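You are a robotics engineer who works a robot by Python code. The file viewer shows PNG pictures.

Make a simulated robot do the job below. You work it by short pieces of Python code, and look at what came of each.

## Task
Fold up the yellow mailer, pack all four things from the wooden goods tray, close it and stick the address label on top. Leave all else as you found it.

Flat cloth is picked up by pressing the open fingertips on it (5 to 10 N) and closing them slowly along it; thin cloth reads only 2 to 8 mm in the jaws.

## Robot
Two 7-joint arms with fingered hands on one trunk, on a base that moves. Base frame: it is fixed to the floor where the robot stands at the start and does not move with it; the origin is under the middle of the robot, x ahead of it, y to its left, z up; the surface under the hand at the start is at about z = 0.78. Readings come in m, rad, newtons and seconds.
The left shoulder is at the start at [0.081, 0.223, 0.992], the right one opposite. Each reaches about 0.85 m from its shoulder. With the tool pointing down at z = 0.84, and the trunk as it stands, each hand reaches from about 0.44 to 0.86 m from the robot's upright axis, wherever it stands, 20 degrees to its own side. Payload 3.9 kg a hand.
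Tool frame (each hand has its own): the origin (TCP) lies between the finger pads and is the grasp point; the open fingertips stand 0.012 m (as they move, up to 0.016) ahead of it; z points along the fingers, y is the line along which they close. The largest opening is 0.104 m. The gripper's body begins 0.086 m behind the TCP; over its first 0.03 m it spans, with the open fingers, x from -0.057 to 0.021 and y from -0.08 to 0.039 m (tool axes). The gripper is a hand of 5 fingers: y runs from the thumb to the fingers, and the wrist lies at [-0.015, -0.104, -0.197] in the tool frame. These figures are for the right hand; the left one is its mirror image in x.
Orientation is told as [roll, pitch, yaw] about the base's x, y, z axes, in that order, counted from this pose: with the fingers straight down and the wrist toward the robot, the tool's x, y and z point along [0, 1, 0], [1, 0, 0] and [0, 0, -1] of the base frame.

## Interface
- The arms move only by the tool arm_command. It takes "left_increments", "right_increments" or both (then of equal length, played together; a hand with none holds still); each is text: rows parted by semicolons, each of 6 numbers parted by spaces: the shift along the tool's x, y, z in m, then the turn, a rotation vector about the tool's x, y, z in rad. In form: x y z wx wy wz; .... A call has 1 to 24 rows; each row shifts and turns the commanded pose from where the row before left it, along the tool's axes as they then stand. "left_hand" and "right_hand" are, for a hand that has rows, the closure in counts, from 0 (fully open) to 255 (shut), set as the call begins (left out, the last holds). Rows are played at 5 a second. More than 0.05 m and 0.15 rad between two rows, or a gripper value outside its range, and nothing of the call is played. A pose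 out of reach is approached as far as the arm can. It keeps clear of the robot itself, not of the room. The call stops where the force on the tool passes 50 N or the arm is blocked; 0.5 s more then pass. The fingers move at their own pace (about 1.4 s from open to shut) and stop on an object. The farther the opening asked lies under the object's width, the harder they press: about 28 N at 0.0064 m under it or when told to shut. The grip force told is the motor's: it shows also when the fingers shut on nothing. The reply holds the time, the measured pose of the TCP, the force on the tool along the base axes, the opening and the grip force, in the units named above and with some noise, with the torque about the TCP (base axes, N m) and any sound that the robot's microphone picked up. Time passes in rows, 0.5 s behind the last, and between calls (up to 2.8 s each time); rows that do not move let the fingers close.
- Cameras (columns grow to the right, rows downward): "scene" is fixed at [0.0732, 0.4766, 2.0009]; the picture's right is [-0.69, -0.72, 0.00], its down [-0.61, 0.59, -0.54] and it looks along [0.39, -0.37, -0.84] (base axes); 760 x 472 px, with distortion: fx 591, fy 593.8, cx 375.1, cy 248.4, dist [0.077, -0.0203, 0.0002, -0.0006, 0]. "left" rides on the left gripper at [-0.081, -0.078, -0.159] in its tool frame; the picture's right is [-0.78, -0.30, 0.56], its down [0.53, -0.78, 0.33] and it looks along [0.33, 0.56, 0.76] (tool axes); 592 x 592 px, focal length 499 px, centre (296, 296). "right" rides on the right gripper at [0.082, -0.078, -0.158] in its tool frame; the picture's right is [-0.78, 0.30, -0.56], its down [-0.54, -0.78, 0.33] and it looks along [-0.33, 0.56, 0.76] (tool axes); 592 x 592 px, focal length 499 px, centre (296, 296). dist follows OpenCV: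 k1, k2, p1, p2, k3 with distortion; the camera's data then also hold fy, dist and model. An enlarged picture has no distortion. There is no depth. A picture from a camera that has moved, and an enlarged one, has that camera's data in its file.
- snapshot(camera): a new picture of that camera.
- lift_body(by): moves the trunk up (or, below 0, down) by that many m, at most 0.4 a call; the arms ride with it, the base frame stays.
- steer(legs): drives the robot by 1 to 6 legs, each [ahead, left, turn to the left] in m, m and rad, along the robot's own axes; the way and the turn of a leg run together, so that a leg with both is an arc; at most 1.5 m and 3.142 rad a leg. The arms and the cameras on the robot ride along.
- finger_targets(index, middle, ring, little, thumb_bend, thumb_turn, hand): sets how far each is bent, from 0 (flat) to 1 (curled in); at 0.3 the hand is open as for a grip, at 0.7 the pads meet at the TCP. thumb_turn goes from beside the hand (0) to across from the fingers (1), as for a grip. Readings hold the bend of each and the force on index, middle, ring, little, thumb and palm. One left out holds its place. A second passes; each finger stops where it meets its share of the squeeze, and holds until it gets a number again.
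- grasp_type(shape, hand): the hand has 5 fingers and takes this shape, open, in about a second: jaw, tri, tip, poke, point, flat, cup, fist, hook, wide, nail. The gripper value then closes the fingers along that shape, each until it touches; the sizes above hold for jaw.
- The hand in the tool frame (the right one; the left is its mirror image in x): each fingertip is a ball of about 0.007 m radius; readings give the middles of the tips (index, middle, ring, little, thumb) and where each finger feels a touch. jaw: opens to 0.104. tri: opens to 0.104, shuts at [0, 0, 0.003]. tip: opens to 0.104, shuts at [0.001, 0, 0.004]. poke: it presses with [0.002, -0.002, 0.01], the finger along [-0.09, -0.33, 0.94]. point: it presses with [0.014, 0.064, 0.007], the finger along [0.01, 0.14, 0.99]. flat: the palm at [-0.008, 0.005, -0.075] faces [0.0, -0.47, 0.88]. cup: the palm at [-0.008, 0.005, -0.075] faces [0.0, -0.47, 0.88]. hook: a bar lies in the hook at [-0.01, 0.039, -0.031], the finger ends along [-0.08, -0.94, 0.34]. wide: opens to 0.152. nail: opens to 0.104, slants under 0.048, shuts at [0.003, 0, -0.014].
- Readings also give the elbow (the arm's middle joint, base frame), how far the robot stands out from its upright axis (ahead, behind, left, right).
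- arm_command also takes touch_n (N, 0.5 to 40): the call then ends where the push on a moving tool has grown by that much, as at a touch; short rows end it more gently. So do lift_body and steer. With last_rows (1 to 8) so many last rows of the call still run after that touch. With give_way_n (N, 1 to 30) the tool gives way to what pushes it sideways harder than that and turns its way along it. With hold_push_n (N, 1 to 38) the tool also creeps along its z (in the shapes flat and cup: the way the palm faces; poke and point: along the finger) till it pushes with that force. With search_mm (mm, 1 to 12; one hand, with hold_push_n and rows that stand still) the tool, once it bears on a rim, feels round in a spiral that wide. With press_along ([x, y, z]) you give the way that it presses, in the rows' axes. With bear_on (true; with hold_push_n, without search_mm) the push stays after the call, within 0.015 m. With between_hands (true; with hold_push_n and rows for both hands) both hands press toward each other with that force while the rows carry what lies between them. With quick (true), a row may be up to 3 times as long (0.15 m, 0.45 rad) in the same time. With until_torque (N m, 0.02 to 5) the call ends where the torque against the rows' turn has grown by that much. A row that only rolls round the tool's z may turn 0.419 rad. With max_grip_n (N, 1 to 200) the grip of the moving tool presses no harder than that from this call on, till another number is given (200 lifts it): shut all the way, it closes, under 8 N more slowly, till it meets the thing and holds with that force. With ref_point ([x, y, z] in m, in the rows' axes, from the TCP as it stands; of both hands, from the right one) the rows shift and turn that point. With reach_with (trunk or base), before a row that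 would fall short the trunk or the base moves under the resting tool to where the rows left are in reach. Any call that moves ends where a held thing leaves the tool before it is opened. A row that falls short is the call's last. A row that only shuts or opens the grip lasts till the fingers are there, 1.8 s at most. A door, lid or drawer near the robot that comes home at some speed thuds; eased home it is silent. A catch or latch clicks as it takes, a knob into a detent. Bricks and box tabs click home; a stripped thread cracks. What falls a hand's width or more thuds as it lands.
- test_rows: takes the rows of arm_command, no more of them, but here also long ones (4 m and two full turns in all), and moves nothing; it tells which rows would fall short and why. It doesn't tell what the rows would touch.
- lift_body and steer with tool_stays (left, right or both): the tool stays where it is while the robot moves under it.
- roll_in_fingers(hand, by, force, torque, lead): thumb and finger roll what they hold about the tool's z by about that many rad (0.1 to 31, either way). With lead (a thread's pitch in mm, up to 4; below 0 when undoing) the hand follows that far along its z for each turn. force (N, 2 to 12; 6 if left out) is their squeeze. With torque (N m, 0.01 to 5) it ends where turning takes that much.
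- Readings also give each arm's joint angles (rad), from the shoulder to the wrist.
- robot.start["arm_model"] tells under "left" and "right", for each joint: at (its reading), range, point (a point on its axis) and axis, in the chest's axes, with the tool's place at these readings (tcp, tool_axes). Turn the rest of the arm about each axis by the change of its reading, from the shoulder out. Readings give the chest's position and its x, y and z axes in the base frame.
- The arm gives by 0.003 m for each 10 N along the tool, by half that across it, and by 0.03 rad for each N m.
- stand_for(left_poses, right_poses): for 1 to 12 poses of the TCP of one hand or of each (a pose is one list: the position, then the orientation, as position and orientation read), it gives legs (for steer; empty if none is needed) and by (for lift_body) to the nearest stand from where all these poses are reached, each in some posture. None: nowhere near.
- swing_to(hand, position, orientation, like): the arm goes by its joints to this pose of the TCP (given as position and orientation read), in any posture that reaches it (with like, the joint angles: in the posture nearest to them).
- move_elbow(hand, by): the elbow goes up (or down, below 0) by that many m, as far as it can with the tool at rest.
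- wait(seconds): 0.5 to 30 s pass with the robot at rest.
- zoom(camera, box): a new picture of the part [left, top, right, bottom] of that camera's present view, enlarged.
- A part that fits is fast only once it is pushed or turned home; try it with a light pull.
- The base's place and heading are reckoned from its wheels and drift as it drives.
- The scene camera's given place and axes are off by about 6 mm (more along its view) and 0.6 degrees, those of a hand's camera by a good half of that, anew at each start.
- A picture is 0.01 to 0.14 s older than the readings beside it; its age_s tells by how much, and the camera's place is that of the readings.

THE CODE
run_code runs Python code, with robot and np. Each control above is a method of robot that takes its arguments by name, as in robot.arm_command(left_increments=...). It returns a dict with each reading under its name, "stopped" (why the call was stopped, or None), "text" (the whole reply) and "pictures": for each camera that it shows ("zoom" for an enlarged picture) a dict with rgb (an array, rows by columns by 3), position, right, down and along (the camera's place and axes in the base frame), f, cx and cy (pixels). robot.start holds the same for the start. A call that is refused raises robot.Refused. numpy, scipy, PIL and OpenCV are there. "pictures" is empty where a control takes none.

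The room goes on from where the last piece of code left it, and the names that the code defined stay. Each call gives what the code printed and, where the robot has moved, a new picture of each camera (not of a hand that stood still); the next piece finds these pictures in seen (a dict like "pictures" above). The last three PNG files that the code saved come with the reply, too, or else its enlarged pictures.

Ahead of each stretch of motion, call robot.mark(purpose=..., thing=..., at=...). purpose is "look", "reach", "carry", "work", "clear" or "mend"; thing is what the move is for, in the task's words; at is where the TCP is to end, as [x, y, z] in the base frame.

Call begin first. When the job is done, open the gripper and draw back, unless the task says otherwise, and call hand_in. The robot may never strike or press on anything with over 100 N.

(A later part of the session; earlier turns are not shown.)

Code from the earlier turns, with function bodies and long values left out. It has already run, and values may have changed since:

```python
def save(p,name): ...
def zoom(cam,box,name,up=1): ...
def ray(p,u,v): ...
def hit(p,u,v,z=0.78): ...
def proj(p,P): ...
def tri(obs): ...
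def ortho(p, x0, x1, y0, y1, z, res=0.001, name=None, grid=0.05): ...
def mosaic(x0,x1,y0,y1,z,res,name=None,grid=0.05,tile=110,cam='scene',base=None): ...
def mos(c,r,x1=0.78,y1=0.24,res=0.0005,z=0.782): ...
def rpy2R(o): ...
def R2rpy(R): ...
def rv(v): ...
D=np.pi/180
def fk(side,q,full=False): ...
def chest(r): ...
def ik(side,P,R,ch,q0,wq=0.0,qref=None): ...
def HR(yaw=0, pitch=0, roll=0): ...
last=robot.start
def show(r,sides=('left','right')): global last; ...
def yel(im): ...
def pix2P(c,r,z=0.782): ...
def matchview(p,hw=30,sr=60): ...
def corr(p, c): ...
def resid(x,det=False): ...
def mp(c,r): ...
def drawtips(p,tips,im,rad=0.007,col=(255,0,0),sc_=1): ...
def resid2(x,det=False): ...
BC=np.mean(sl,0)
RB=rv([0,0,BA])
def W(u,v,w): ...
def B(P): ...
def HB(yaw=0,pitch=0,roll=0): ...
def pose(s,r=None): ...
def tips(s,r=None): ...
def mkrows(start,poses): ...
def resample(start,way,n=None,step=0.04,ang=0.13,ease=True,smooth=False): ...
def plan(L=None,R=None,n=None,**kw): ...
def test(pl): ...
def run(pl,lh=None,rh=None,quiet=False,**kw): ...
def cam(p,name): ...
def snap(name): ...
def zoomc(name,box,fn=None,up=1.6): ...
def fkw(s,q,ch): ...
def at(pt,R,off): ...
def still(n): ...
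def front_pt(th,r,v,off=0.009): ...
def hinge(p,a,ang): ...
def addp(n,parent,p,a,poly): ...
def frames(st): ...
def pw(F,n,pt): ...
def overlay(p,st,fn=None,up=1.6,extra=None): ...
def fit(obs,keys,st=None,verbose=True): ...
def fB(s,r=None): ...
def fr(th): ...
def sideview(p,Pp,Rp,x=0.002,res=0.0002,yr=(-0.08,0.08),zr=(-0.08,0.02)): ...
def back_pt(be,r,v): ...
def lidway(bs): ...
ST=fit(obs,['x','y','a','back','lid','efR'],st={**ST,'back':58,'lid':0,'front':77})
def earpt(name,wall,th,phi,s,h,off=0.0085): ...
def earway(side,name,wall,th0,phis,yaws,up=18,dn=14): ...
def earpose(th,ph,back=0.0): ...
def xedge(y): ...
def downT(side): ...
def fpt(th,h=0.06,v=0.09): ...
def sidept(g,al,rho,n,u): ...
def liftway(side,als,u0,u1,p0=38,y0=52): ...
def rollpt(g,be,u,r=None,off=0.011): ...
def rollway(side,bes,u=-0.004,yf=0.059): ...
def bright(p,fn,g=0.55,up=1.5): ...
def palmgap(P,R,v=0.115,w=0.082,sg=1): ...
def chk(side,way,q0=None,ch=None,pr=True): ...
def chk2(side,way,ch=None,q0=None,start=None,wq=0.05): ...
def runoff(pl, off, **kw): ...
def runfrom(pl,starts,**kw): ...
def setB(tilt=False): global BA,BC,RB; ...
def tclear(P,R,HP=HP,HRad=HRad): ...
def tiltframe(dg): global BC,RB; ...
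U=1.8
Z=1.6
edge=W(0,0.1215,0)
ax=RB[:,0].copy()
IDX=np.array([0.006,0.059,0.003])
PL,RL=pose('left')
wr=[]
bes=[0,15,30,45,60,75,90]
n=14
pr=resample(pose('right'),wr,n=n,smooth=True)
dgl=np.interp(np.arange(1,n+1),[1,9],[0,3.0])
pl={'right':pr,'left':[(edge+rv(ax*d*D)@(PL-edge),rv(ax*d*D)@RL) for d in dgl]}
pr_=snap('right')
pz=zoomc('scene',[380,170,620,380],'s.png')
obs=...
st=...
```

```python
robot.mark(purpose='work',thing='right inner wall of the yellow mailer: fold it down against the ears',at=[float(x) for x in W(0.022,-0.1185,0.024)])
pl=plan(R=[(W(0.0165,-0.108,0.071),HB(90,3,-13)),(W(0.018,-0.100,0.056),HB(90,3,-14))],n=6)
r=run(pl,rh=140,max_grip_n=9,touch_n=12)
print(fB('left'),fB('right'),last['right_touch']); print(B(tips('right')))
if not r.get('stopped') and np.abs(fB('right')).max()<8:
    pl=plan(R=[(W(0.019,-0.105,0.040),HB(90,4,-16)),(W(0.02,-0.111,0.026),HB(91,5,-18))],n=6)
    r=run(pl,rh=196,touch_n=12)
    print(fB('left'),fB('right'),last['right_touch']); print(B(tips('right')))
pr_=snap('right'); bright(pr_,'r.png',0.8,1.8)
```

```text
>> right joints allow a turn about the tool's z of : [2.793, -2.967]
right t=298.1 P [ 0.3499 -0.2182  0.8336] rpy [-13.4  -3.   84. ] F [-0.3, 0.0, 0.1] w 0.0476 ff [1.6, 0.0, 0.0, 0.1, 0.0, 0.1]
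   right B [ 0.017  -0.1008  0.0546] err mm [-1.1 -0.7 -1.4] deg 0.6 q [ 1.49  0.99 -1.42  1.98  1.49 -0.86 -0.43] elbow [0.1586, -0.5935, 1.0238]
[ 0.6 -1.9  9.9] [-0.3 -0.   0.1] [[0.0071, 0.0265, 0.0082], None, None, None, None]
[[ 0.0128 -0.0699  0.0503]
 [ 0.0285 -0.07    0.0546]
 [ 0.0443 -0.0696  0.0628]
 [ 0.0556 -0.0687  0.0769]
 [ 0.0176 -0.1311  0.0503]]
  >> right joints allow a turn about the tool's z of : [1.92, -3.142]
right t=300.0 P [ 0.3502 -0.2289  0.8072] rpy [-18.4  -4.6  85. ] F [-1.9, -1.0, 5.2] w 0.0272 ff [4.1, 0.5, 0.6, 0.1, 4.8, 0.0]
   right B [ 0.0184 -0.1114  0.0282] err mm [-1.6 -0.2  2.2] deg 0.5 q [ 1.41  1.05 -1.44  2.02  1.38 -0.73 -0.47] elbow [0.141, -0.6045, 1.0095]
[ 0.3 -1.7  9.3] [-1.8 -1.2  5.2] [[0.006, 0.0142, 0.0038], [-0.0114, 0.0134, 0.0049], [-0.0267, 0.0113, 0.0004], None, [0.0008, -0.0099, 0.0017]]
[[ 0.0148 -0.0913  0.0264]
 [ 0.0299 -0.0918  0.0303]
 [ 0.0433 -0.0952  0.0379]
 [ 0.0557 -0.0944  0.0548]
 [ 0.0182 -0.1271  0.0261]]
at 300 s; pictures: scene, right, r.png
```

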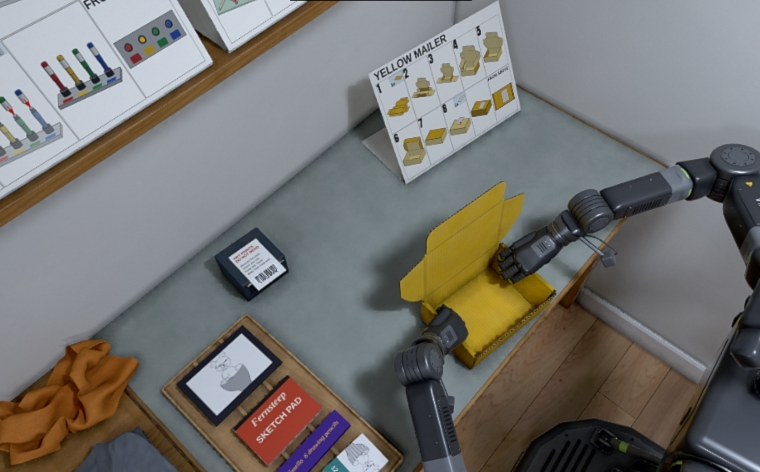

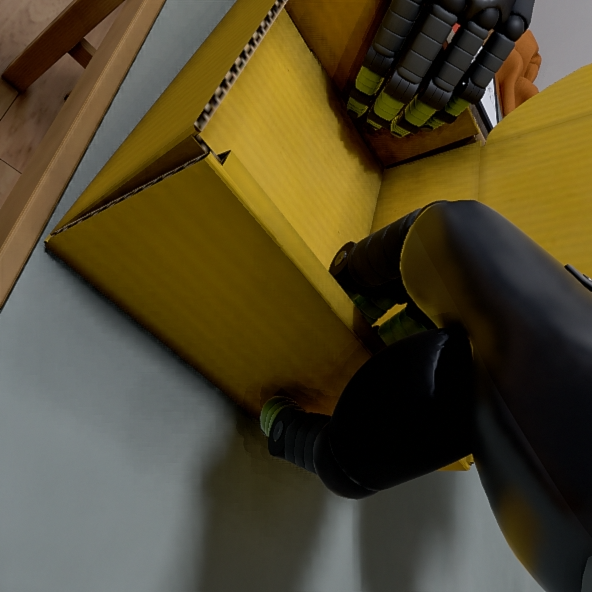

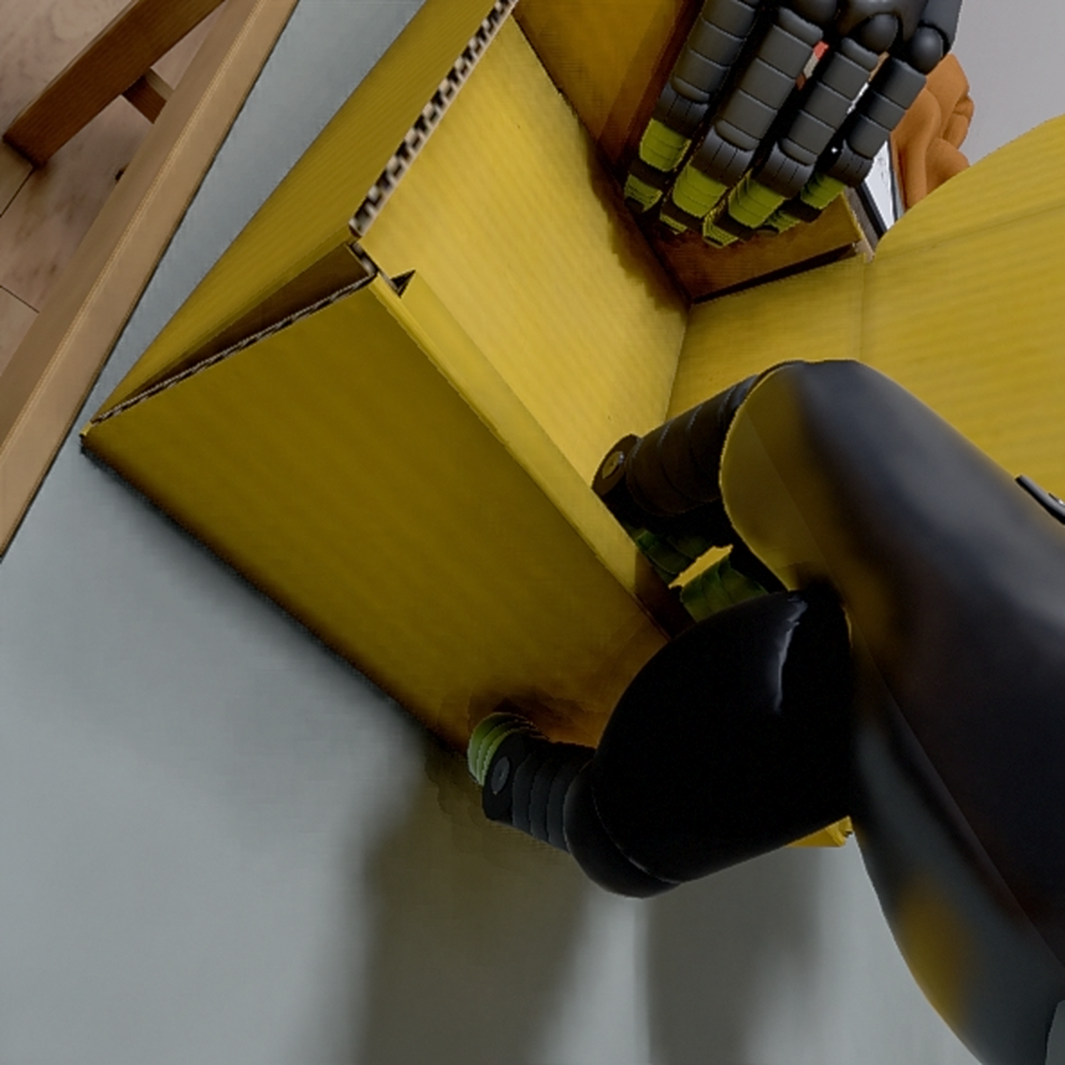

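```python
tg=(W(0.021,-0.118,0.0215),HB(92,6,-19))
pl=plan(R=[tg],n=4); pl['right']+=[tg]*2
r=runfrom(pl,{'right':(pose('right')[0]+np.array([0.0005,0,-0.002]),pose('right')[1])},rh=255,max_grip_n=26)
print(fB('left'),fB('right'),last['right_touch']); print(B(tips('right')))
z2=zoomc('right',[150,80,310,240]); bright(z2,'r.png',0.7,1.8)
```

```text
>> right joints allow a turn about the tool's z of : [2.094, -3.316]
right t=301.8 P [ 0.3514 -0.2364  0.8041] rpy [-19.2  -6.4  86.2] F [-3.2, -3.6, 9.0] w 0.0186 ff [10.5, 4.1, 0.9, 0.4, 18.8, 0.0]
   right B [ 0.0204 -0.1187  0.0251] err mm [-0.7 -0.7  3.6] deg 0.5 q [ 1.39  1.08 -1.43  2.01  1.44 -0.68 -0.56]
[ 2.2 -1.4  8.4] [-3.7  1.5 11.4] [[0.006, 0.0072, 0.0013], [-0.0109, 0.0068, 0.0004], [-0.0269, 0.0077, -0.002], None, [-0.0004, -0.0018, -0.0004]]
[[ 0.0152 -0.1078  0.0221]
 [ 0.031  -0.1072  0.0293]
 [ 0.0446 -0.1061  0.0365]
 [ 0.0568 -0.1055  0.0524]
 [ 0.0199 -0.1261  0.0235]]
at 302 s; pictures: scene, right, r.png
```

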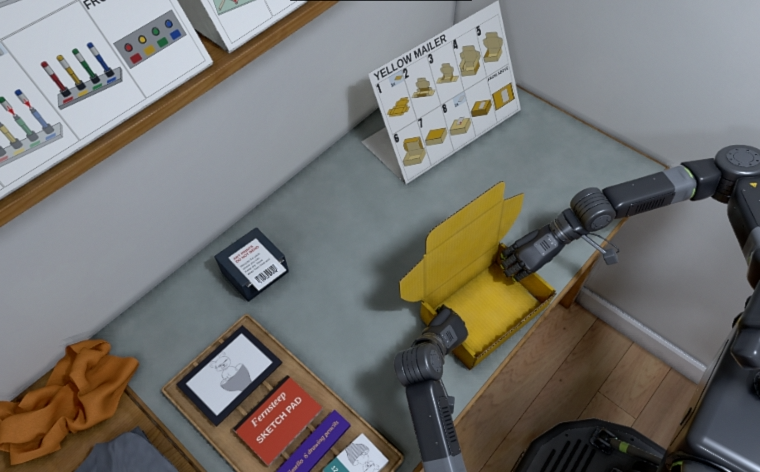

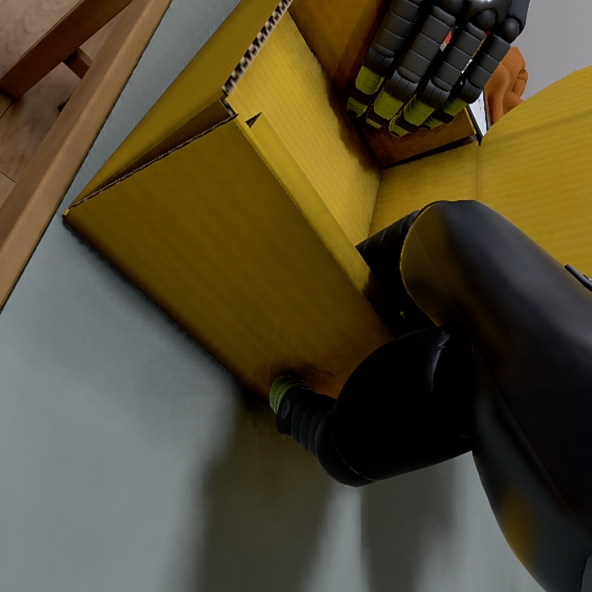

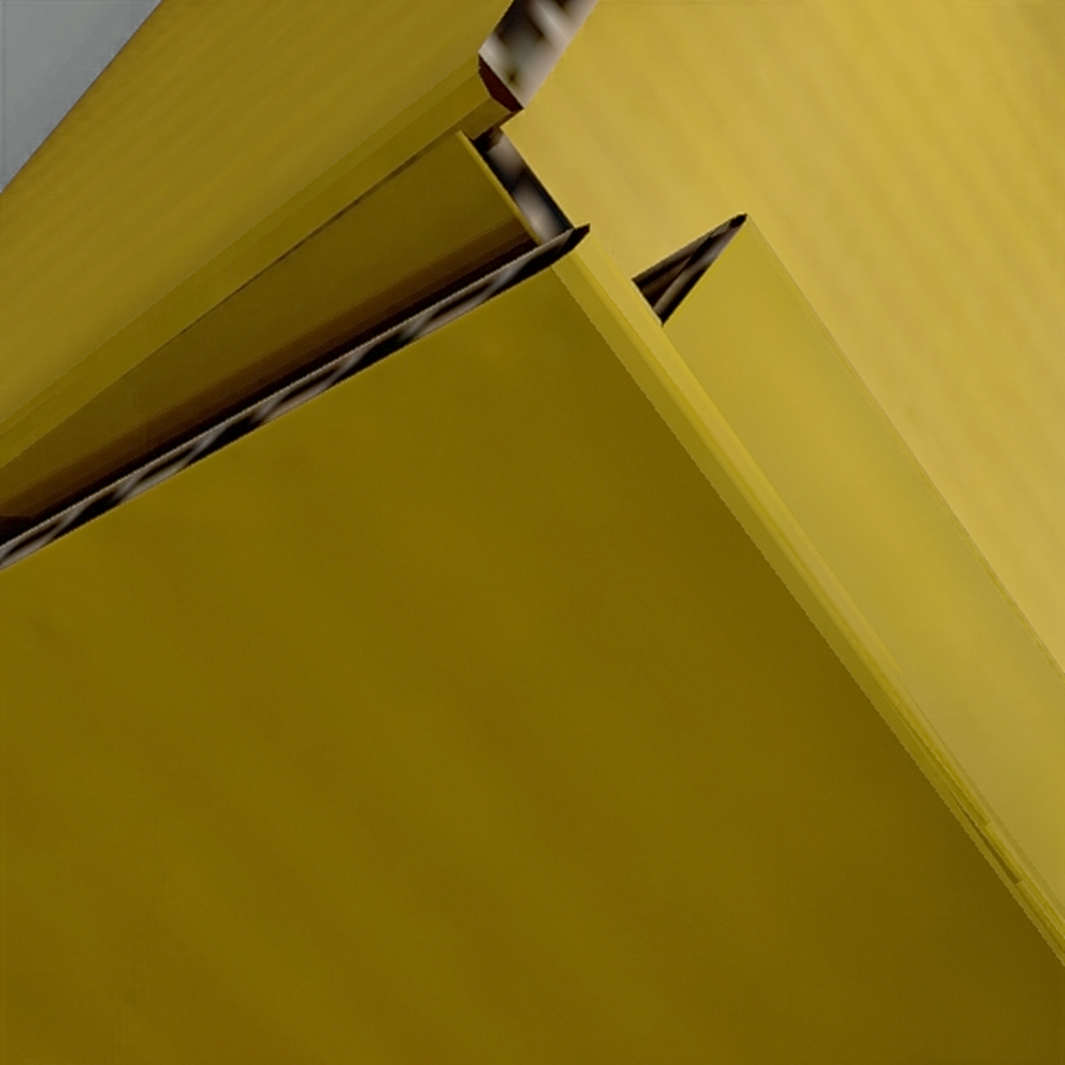

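```python
PR,RR=pose('right')
sR=(PR+np.array([0.0007,0.0007,-0.004]),RR)
tg=(W(0.022,-0.119,0.0255),HB(94,12,-34))
pl={'right':resample(sR,[(W(0.0215,-0.119,0.0235),HB(93,9,-27)),tg],n=6)}
r=robot.test_rows(right_increments=mkrows(sR,pl['right'])); print(r['text'])
if 'every row' in r['text']:
    robot.mark(purpose='work',thing='top of the right side wall: press it down with the palm so the tabs click',at=[float(x) for x in W(0.023,-0.119,0.019)])
    r=runfrom(pl,{'right':sR},rh=255,max_grip_n=5)
    print(fB('left'),fB('right'),last['right_touch']); print(B(tips('right')))
```

```text
every row is in reach
right fingertips at the last pose, as now bent (base frame): [[0.351, -0.225, 0.803], [0.365, -0.226, 0.812], [0.378, -0.228, 0.824], [0.384, -0.231, 0.842], [0.354, -0.243, 0.804]]
  >> right joints allow a turn about the tool's z of : [2.967, -4.014]
right t=303.7 P [ 0.3536 -0.2351  0.8049] rpy [-33.5 -11.6  87.8] F [-0.9, 3.3, 0.1] w 0.015 ff [0.3, 0.8, 0.3, 3.4, 1.7, 0.2]
   right B [ 0.0224 -0.1172  0.0259] err mm [0.6 1.7 0.4] deg 0.6 q [ 1.24  1.16 -1.4   2.14  1.   -0.45 -0.38]
[-0.  -1.5  8.9] [-1.2  3.2  0.1] [[0.0063, 0.0051, 0.0021], [-0.0108, 0.0064, 0.0006], [-0.0281, 0.0076, -0.0018], [-0.0434, 0.0115, -0.0135], [0.0011, -0.0037, 0.0029]]
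[[ 0.0185 -0.1043  0.0227]
 [ 0.0321 -0.1058  0.0328]
 [ 0.0442 -0.1046  0.0447]
 [ 0.0512 -0.1076  0.0623]
 [ 0.0248 -0.1276  0.021 ]]
at 304 s; pictures: scene, right
```

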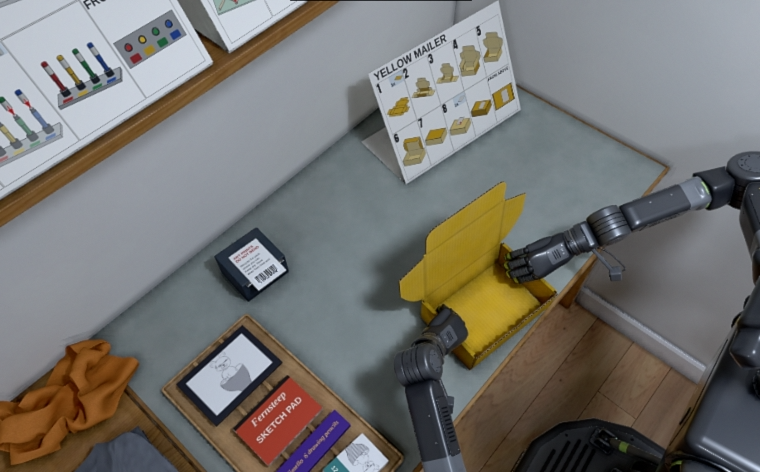

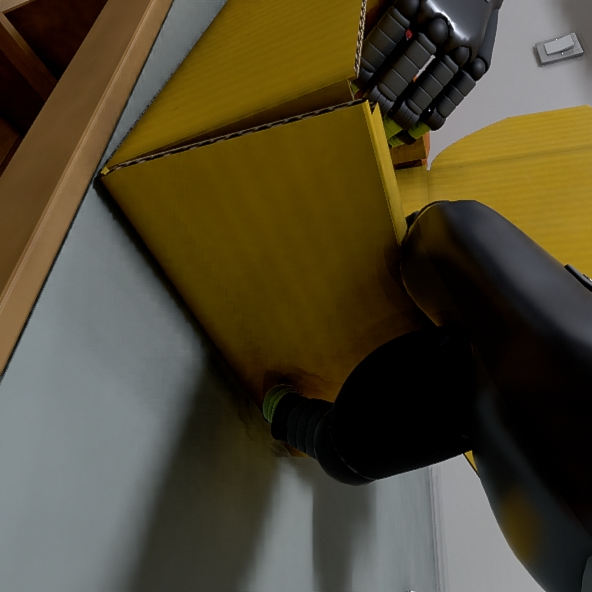

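```python
r=show(robot.arm_command(right_increments=still(11),hold_push_n=37,press_along=downT('right')))
print(fB('right'),last['right_gripper_force'],B(pose('right')[0])); print(B(tips('right')),last['right_touch'],last['right_wrist_torque'])
z2=zoomc('right',[290,50,450,210]); bright(z2,'r.png',0.7,1.8)
```

```text
>> right joints allow a turn about the tool's z of : [2.618, -4.014]
  >> heard : click, click
left t=306.1 P [0.3784 0.0013 0.7976] rpy [  32.8   -5.7 -104.9] F [4.5, -3.1, 7.8] w 0.0074 ff [6.5, 3.0, 1.4, 0.5, 12.1, 12.8]
right t=306.1 P [ 0.3508 -0.2325  0.796 ] rpy [-32.  -12.9  87.4] F [0.6, -2.7, 37.0] w 0.0157 ff [0.0, 0.1, 0.1, 0.7, 3.8, 33.7]
[ 0.5 -1.8 26.2] 4.4 [ 0.0194 -0.1149  0.017 ]
[[ 0.0149 -0.1028  0.0138]
 [ 0.03   -0.1026  0.0228]
 [ 0.0424 -0.1024  0.0348]
 [ 0.0492 -0.1062  0.0527]
 [ 0.0229 -0.1278  0.0134]] [None, None, None, [-0.0425, 0.0088, -0.0123], [-0.0025, -0.0067, 0.0027]] [0.11, 1.75, -0.01]
at 306 s; pictures: scene, right, r.png
```

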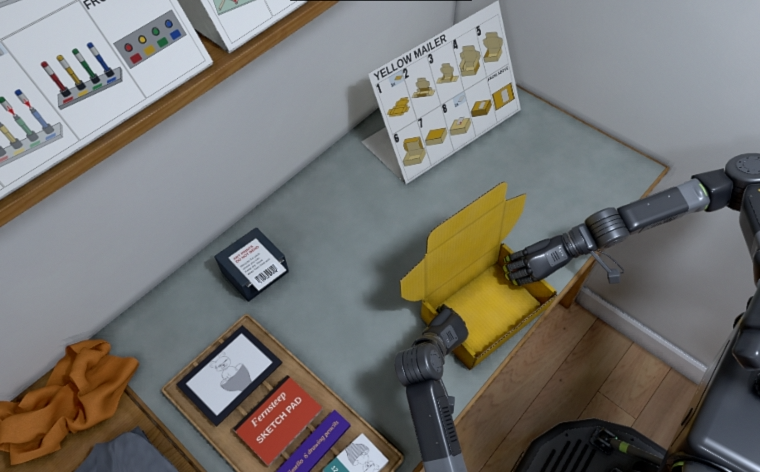

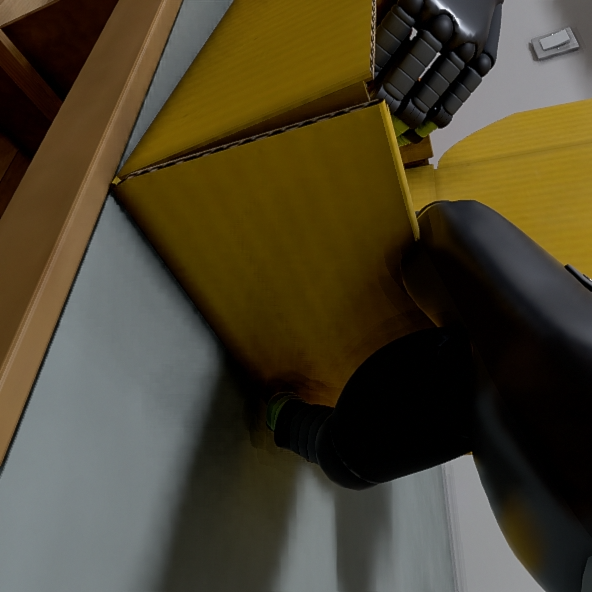

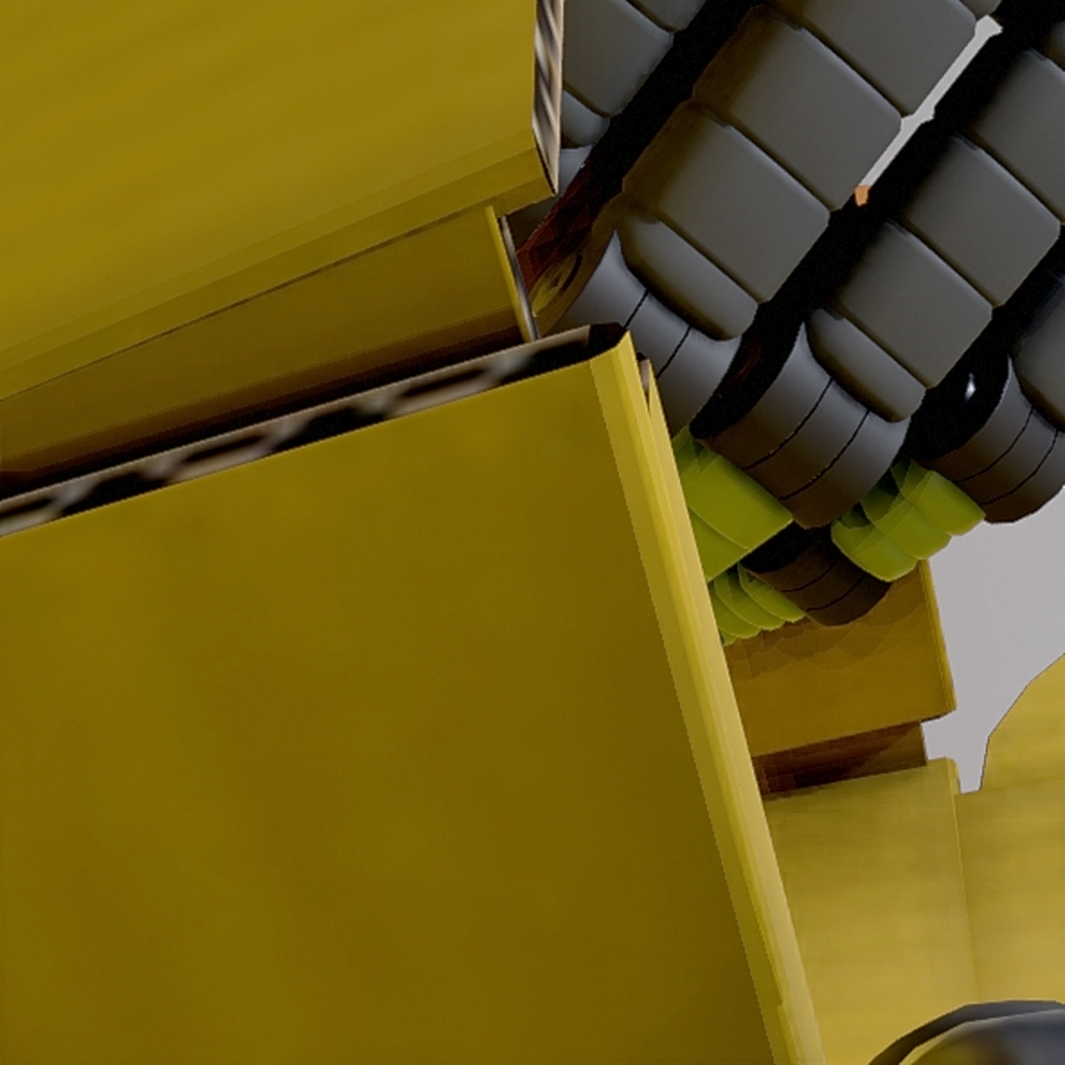

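```python
zt=zoomc('scene',[150,300,420,472],'t.png',up=1.8); zl=zoomc('scene',[205,220,305,305],'lab.png',up=1.6); zc=zoomc('scene',[365,0,530,190],'card.png',up=1.8)
```

```text
at 306 s; pictures: t.png, lab.png, card.png
```

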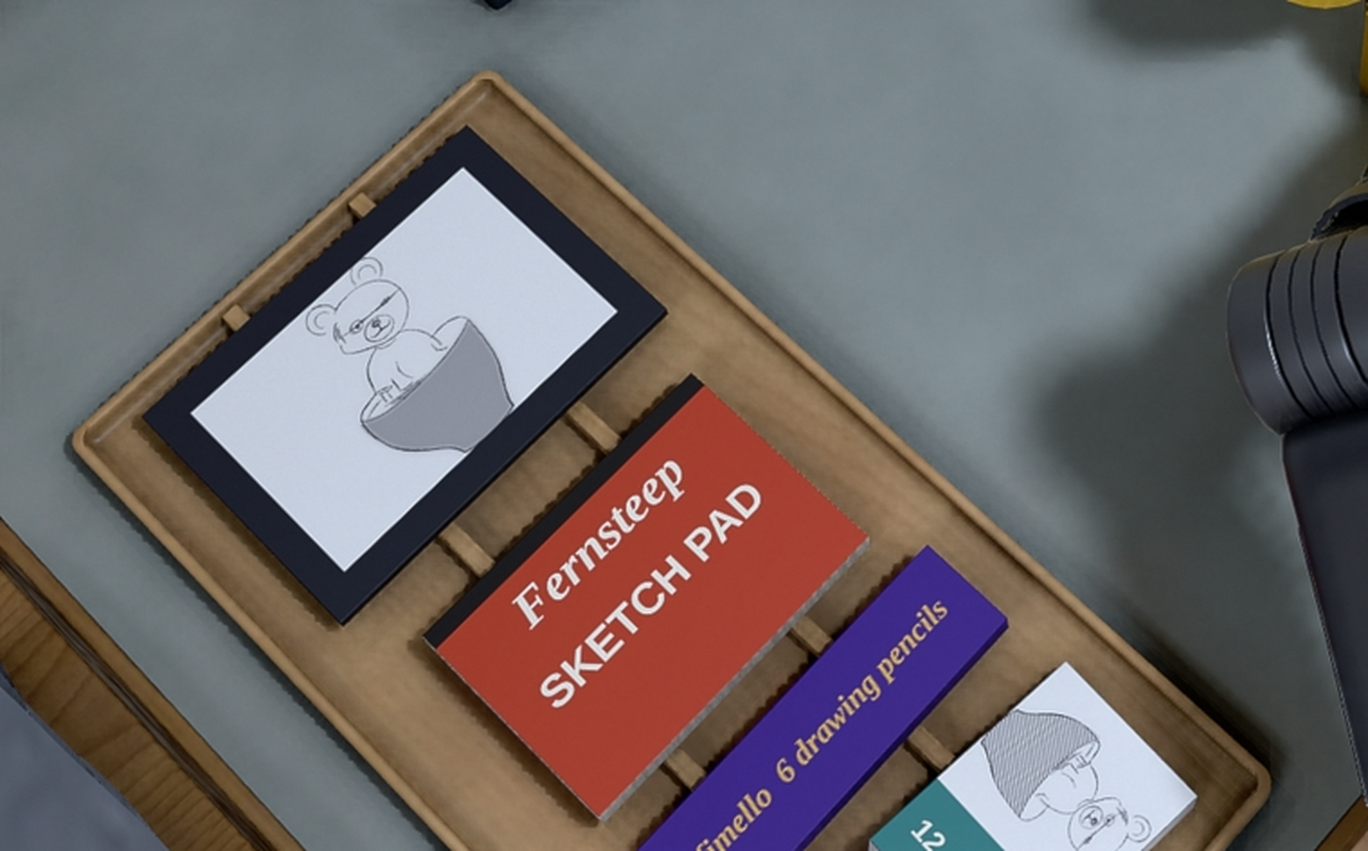

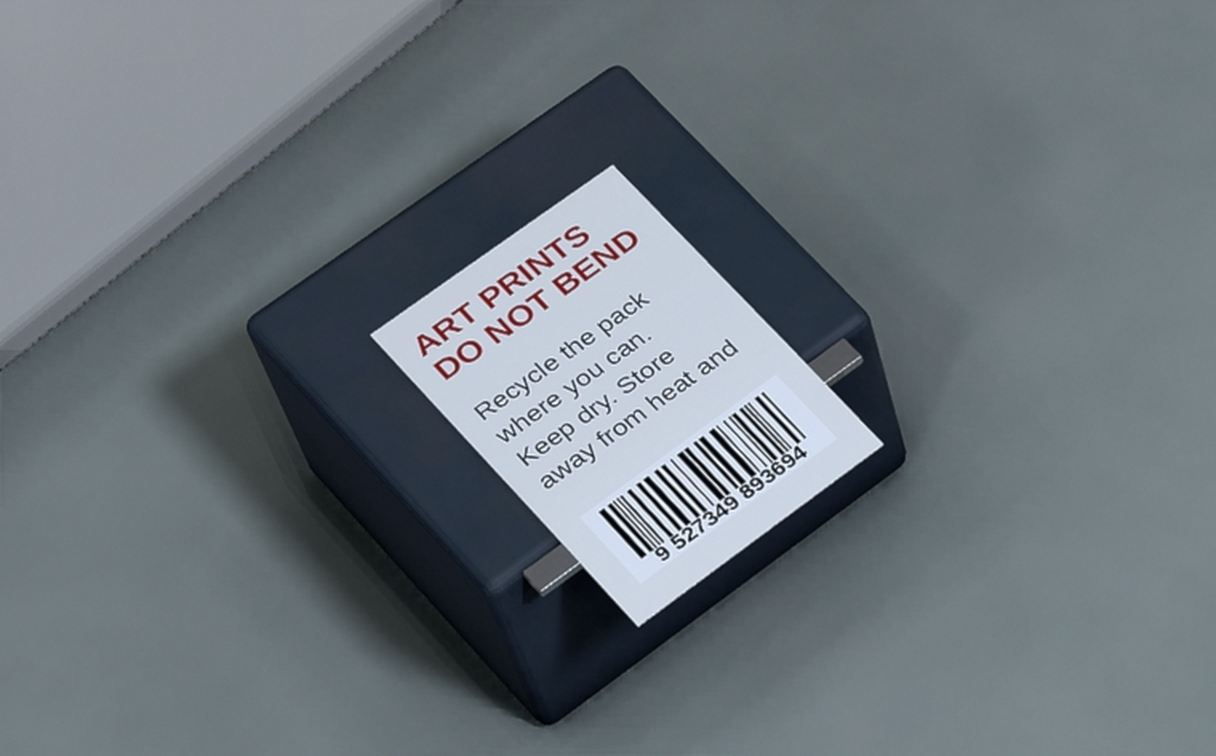

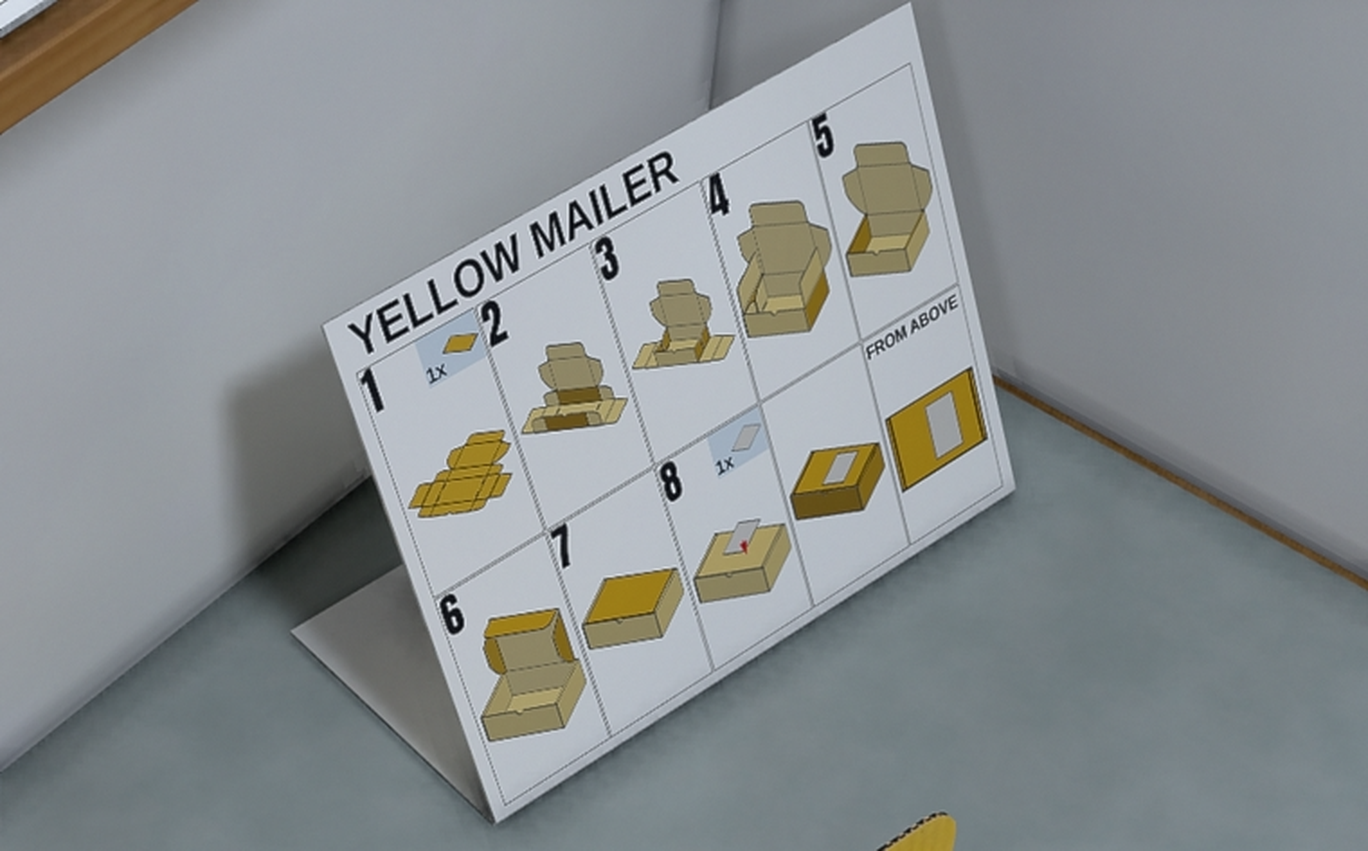

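```python
T=1.8
G={'frame':[(467,125),(667,310),(344,621),(143,415)],'pad':[(692,374),(867,538),(597,815),(424,636)],'pencil':[(927,546),(1008,620)],'cards':[(1065,661),(1196,797)],'tray':[(486,70),(72,440),(1272,775)],'ribs':[(361,203),(234,316),(930,750),(683,772)]}
for k,v in G.items():
    for z in ((0.80,0.815) if k not in('tray','ribs') else (0.795,)):
        Pp=np.array([hit(zt,a/T,b/T,z) for a,b in v]); print(k,z,Pp[:,:2].round(4).tolist(),np.linalg.norm(Pp-np.roll(Pp,-1,0),axis=1).round(4))
for z in (0.855,0.865,0.875):
    Pp=np.array([hit(zl,a/1.6,b/1.6,z) for a,b in ((370,334),(613,165),(884,443),(639,627))]); print('label',z,Pp[:,:2].round(4).tolist(),np.linalg.norm(Pp-np.roll(Pp,-1,0),axis=1).round(4))
print('disp bottom',[hit(zl,a/1.6,b/1.6,0.779).round(4) for a,b in ((310,470),(547,726),(906,462))])
print('disp top',[hit(zl,a/1.6,b/1.6,0.865).round(4) for a,b in ((246,325),(492,595),(868,320),(618,64))])
print('bar',[hit(zl,a/1.6,b/1.6,0.864).round(4) for a,b in ((524,573),(542,593),(862,357),(845,339))])
```

```text
frame 0.8 [[0.6966, 0.2977], [0.5667, 0.2904], [0.5564, 0.4684], [0.6866, 0.4768]] [0.1301 0.1782 0.1304 0.1793]
frame 0.815 [[0.6888, 0.2999], [0.5605, 0.2927], [0.5504, 0.4684], [0.6789, 0.4767]] [0.1285 0.176  0.1288 0.1771]
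pad 0.8 [[0.5371, 0.3013], [0.4326, 0.2956], [0.4252, 0.4434], [0.5287, 0.449]] [0.1047 0.1479 0.1037 0.148 ]
pad 0.815 [[0.5313, 0.3034], [0.4281, 0.2978], [0.4208, 0.4437], [0.523, 0.4493]] [0.1034 0.1461 0.1024 0.1461]
pencil 0.8 [[0.4128, 0.2805], [0.3675, 0.2777]] [0.0454 0.0454]
pencil 0.815 [[0.4085, 0.2829], [0.3638, 0.2801]] [0.0448 0.0448]
cards 0.8 [[0.3396, 0.2727], [0.2657, 0.2729]] [0.0739 0.0739]
cards 0.815 [[0.3362, 0.2752], [0.2633, 0.2754]] [0.0729 0.0729]
tray 0.795 [[0.7148, 0.2742], [0.7012, 0.5043], [0.2514, 0.2449]] [0.2305 0.5192 0.4644]
ribs 0.795 [[0.7023, 0.3532], [0.6985, 0.4236], [0.3531, 0.3339], [0.4155, 0.4088]] [0.0705 0.3568 0.0975 0.2921]
label 0.855 [[0.8235, 0.2259], [0.8202, 0.1499], [0.7057, 0.154], [0.7081, 0.2304]] [0.0761 0.1145 0.0764 0.1155]
label 0.865 [[0.8169, 0.228], [0.8136, 0.1527], [0.7002, 0.1568], [0.7026, 0.2325]] [0.0754 0.1135 0.0757 0.1145]
label 0.875 [[0.8103, 0.2302], [0.8071, 0.1555], [0.6946, 0.1596], [0.697, 0.2346]] [0.0747 0.1125 0.0751 0.1134]
disp bottom [array([0.8506, 0.2469, 0.779 ]), array([0.7445, 0.2495, 0.779 ]), array([0.7393, 0.1325, 0.779 ])]
disp top [array([0.8414, 0.2486, 0.865 ]), array([0.7351, 0.2524, 0.865 ]), array([0.7308, 0.1365, 0.865 ]), array([0.8377, 0.1321, 0.865 ])]
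bar [array([0.735 , 0.2429, 0.864 ]), array([0.7274, 0.2432, 0.864 ]), array([0.724 , 0.1443, 0.864 ]), array([0.7311, 0.1439, 0.864 ])]
at 306 s; pictures: none, as the robot has not moved
```

```python
robot.mark(purpose='carry',thing='folded yellow mailer: to the middle of the table for packing',at=[0.51,-0.17,0.80])
r=show(robot.arm_command(right_increments=still(6),hold_push_n=3,press_along=downT('right'),max_grip_n=14,right_hand=255))
print(fB('left'),fB('right'),B(pose('left')[0]),B(pose('right')[0]))
print(last['robot x, y, heading'],last['chest position'],last['trunk travel left (down, up)'])
for s in ('left','right'):
    q=np.array(last[s+'_joint angles']); p,Rt,pts,axs=fk(s,q,True); cp,cR=chest(last); print(s,'shoulder',pts[1]@cR.T+cp)
```

```text
>> right joints allow a turn about the tool's z of : [2.793, -4.014]
left t=307.6 P [0.3786 0.0014 0.7977] rpy [  33.    -5.4 -105. ] F [-0.2, -2.5, 8.6] w 0.0075 ff [5.8, 3.1, 1.5, 0.3, 12.6, 12.6]
right t=307.6 P [ 0.3519 -0.2348  0.7959] rpy [-32.7 -11.6  87.4] F [-1.5, 1.2, 2.6] w 0.0094 ff [5.0, 2.6, 0.4, 2.0, 10.3, 9.1]
[ 0.6 -1.7  8.4] [-0.1 -0.4  9.6] [0.0227 0.1206 0.0187] [ 0.0207 -0.1171  0.0169]
[-0.1541, -0.1477, 0.147] [-0.1406, -0.145, 1.0696] [-0.186, 0.205]
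left shoulder [-0.1361  0.0801  1.0645]
right shoulder [-0.0716 -0.3613  1.0638]
at 308 s; pictures: scene, right
```

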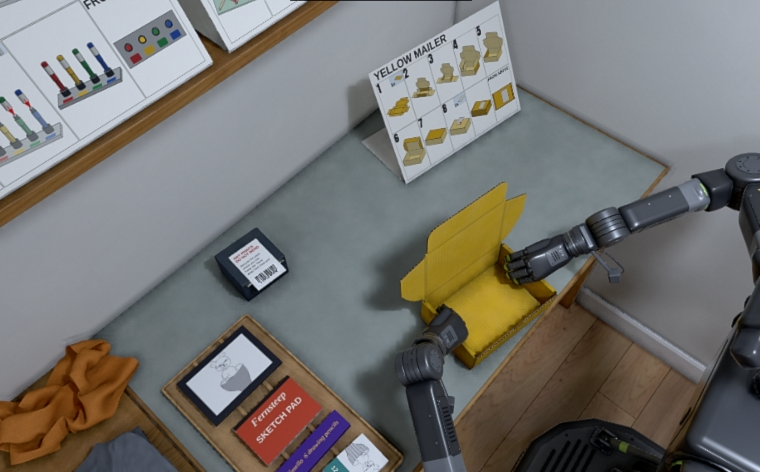

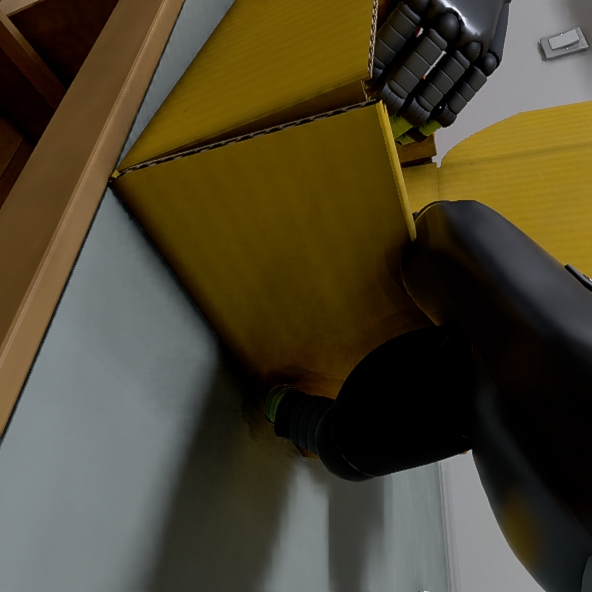

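```python
bx,by,bh=last['robot x, y, heading']
BT=np.array([-0.085,0.02,2*D]); BOXT=np.array([0.495,-0.045])
rel=rv([0,0,-BT[2]])@np.r_[BOXT-BT[:2],0]; c1=np.array([bx,by,0.779])+rv([0,0,bh])@rel; da=bh-ST['a']*D
print(c1,da/D)
def carried(s,f,h):
    P,R=pose(s); Q=rv([0,0,da*f]); return (BC+(c1-BC)*f+Q@(P-BC)+np.array([0,0,h]),Q@R)
fs=[0,0.04,0.16,0.33,0.52,0.71,0.87,0.97,1]; hs=[0.005,0.011,0.014]+[0.014]*6
pl={s:[carried(s,f,h) for f,h in zip(fs,hs)] for s in ('left','right')}
test(pl)
starts={'left':(pose('left')[0]-np.array([0,0,0.004]),pose('left')[1]),'right':(pose('right')[0]-np.array([0,0,0.0015]),pose('right')[1])}
r=runfrom(pl,starts)
print(last['left_contact_force'],last['right_contact_force'])
```

```text
[ 0.4295 -0.1474  0.779 ] 14.396199012803654
every row is in reach
left fingertips at the last pose, as now bent (base frame): [[0.432, -0.037, 0.804], [0.446, -0.035, 0.814], [0.459, -0.034, 0.825], [0.464, -0.034, 0.844], [0.436, -0.017, 0.807]]
right fingertips at the last pose, as now bent (base frame): [[0.463, -0.252, 0.808], [0.477, -0.249, 0.818], [0.489, -0.246, 0.83], [0.495, -0.247, 0.848], [0.473, -0.27, 0.809]]
  >> left joints allow a turn about the tool's z of : [2.793, -1.745]
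  >> right joints allow a turn about the tool's z of : [0.524, -2.618]
left t=309.9 P [ 0.4345 -0.0252  0.8124] rpy [ 34.   -5.3 -91.4] F [0.2, -0.8, -0.4] w 0.0072 ff [7.2, 3.2, 1.1, 0.6, 12.6, 1.9]
right t=309.9 P [ 0.469  -0.2612  0.8138] rpy [-33.7 -11.3 102.4] F [-1.0, 0.6, -0.5] w 0.0079 ff [5.6, 3.1, 0.9, 2.6, 11.5, 1.0]
   left B [0.0811 0.1    0.0334] err mm [ 0.2 -0.4  0.7] deg 1.2 q [ 1.06  0.46 -0.83  1.54  1.3  -1.04 -1.21]
   right B [ 0.1399 -0.1312  0.0348] err mm [ 1.8 -1.   3.9] deg 1.1 q [ 1.3   0.96 -1.26  1.52  2.07 -0.73 -1.62]
[0.2, -0.8, -0.4] [-1.0, 0.6, -0.5]
at 310 s; pictures: scene, right, left
```

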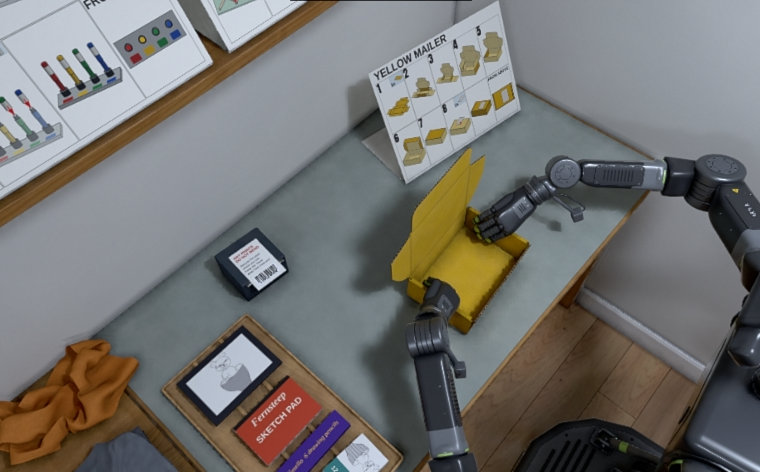

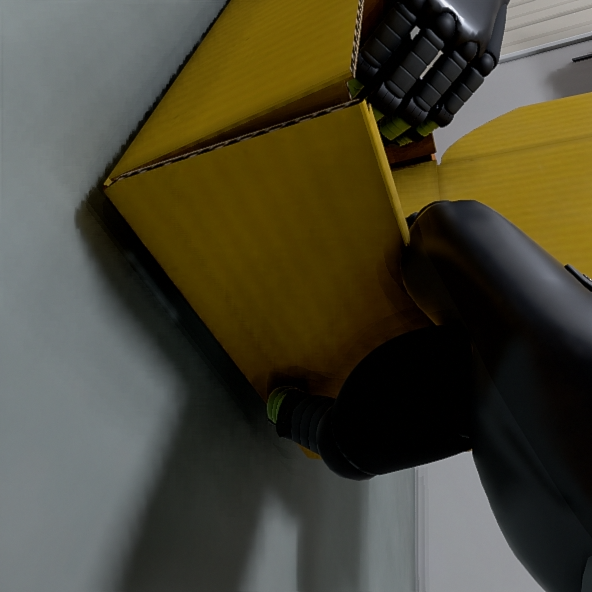

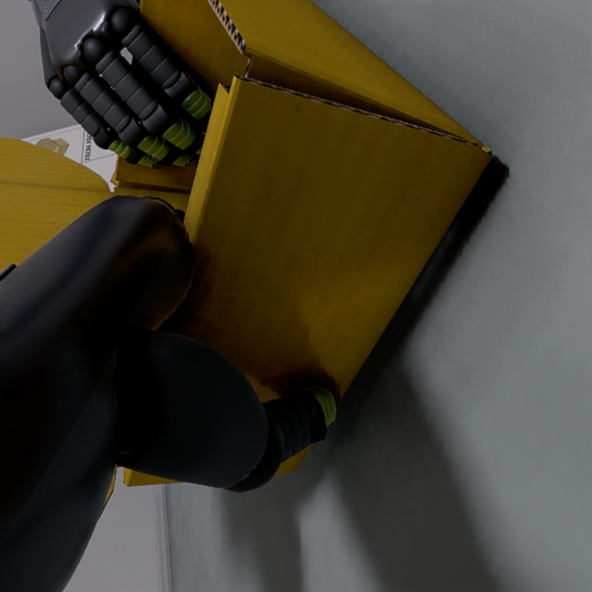

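```python
bx,by,bh=last['robot x, y, heading']; th=BT[2]-bh
d=rv([0,0,-bh-th/2])@np.array([BT[0]-bx,BT[1]-by,0]); print(d,th)
r=show(robot.steer(legs=[[float(d[0]),float(d[1]),float(th)]])); print(last['robot x, y, heading'])
pl={s:[(pose(s)[0]-np.array([0,0,dz*k]),pose(s)[1]) for k in (0.4,0.8,1.0)] for s,dz in (('left',0.0135),('right',0.0165))}
r=run(pl); print(last['left_contact_force'],last['right_contact_force'])
```

```text
[0.0839 0.1607 0.    ] -0.11209341496011341
left t=312.0 P [0.5146 0.0747 0.8124] rpy [ 33.6  -5.4 -97.6] F [1.0, 0.5, 0.4] w 0.0071 ff [7.0, 3.2, 1.2, 0.8, 12.7, 1.4]
right t=312.0 P [ 0.5227 -0.162   0.8136] rpy [-33.7 -11.3  96.1] F [-1.0, 0.0, -0.5] w 0.0083 ff [5.3, 3.0, 1.3, 2.9, 11.8, 1.3]
[-0.0862, 0.0177, 0.032]
  >> left joints allow a turn about the tool's z of : [2.967, -1.571]
  >> right joints allow a turn about the tool's z of : [0.524, -3.316]
left t=313.0 P [0.5148 0.074  0.8018] rpy [ 33.3  -5.4 -97.4] F [2.1, -0.5, 4.1] w 0.0072 ff [6.7, 3.1, 0.8, 1.6, 13.5, 6.2]
right t=313.0 P [ 0.5231 -0.1626  0.799 ] rpy [-33.2 -11.5  96. ] F [1.4, -0.5, 5.0] w 0.0092 ff [6.3, 3.3, 0.9, 1.5, 12.4, 5.3]
   left B [0.1506 0.207  0.0228] err mm [ 0.2 -0.7  2.9] deg 0.3 q [ 1.05  0.45 -0.83  1.52  1.31 -1.03 -1.23] elbow [0.2015, 0.3841, 0.8869]
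   right B [ 0.1835 -0.0275  0.02  ] err mm [ 0.4 -0.6  1.9] deg 0.5 q [ 1.26  0.94 -1.25  1.49  2.08 -0.73 -1.65] elbow [0.1706, -0.4479, 0.9763]
[2.1, -0.5, 4.1] [1.4, -0.5, 5.0]
at 313 s; pictures: scene, right, left
```

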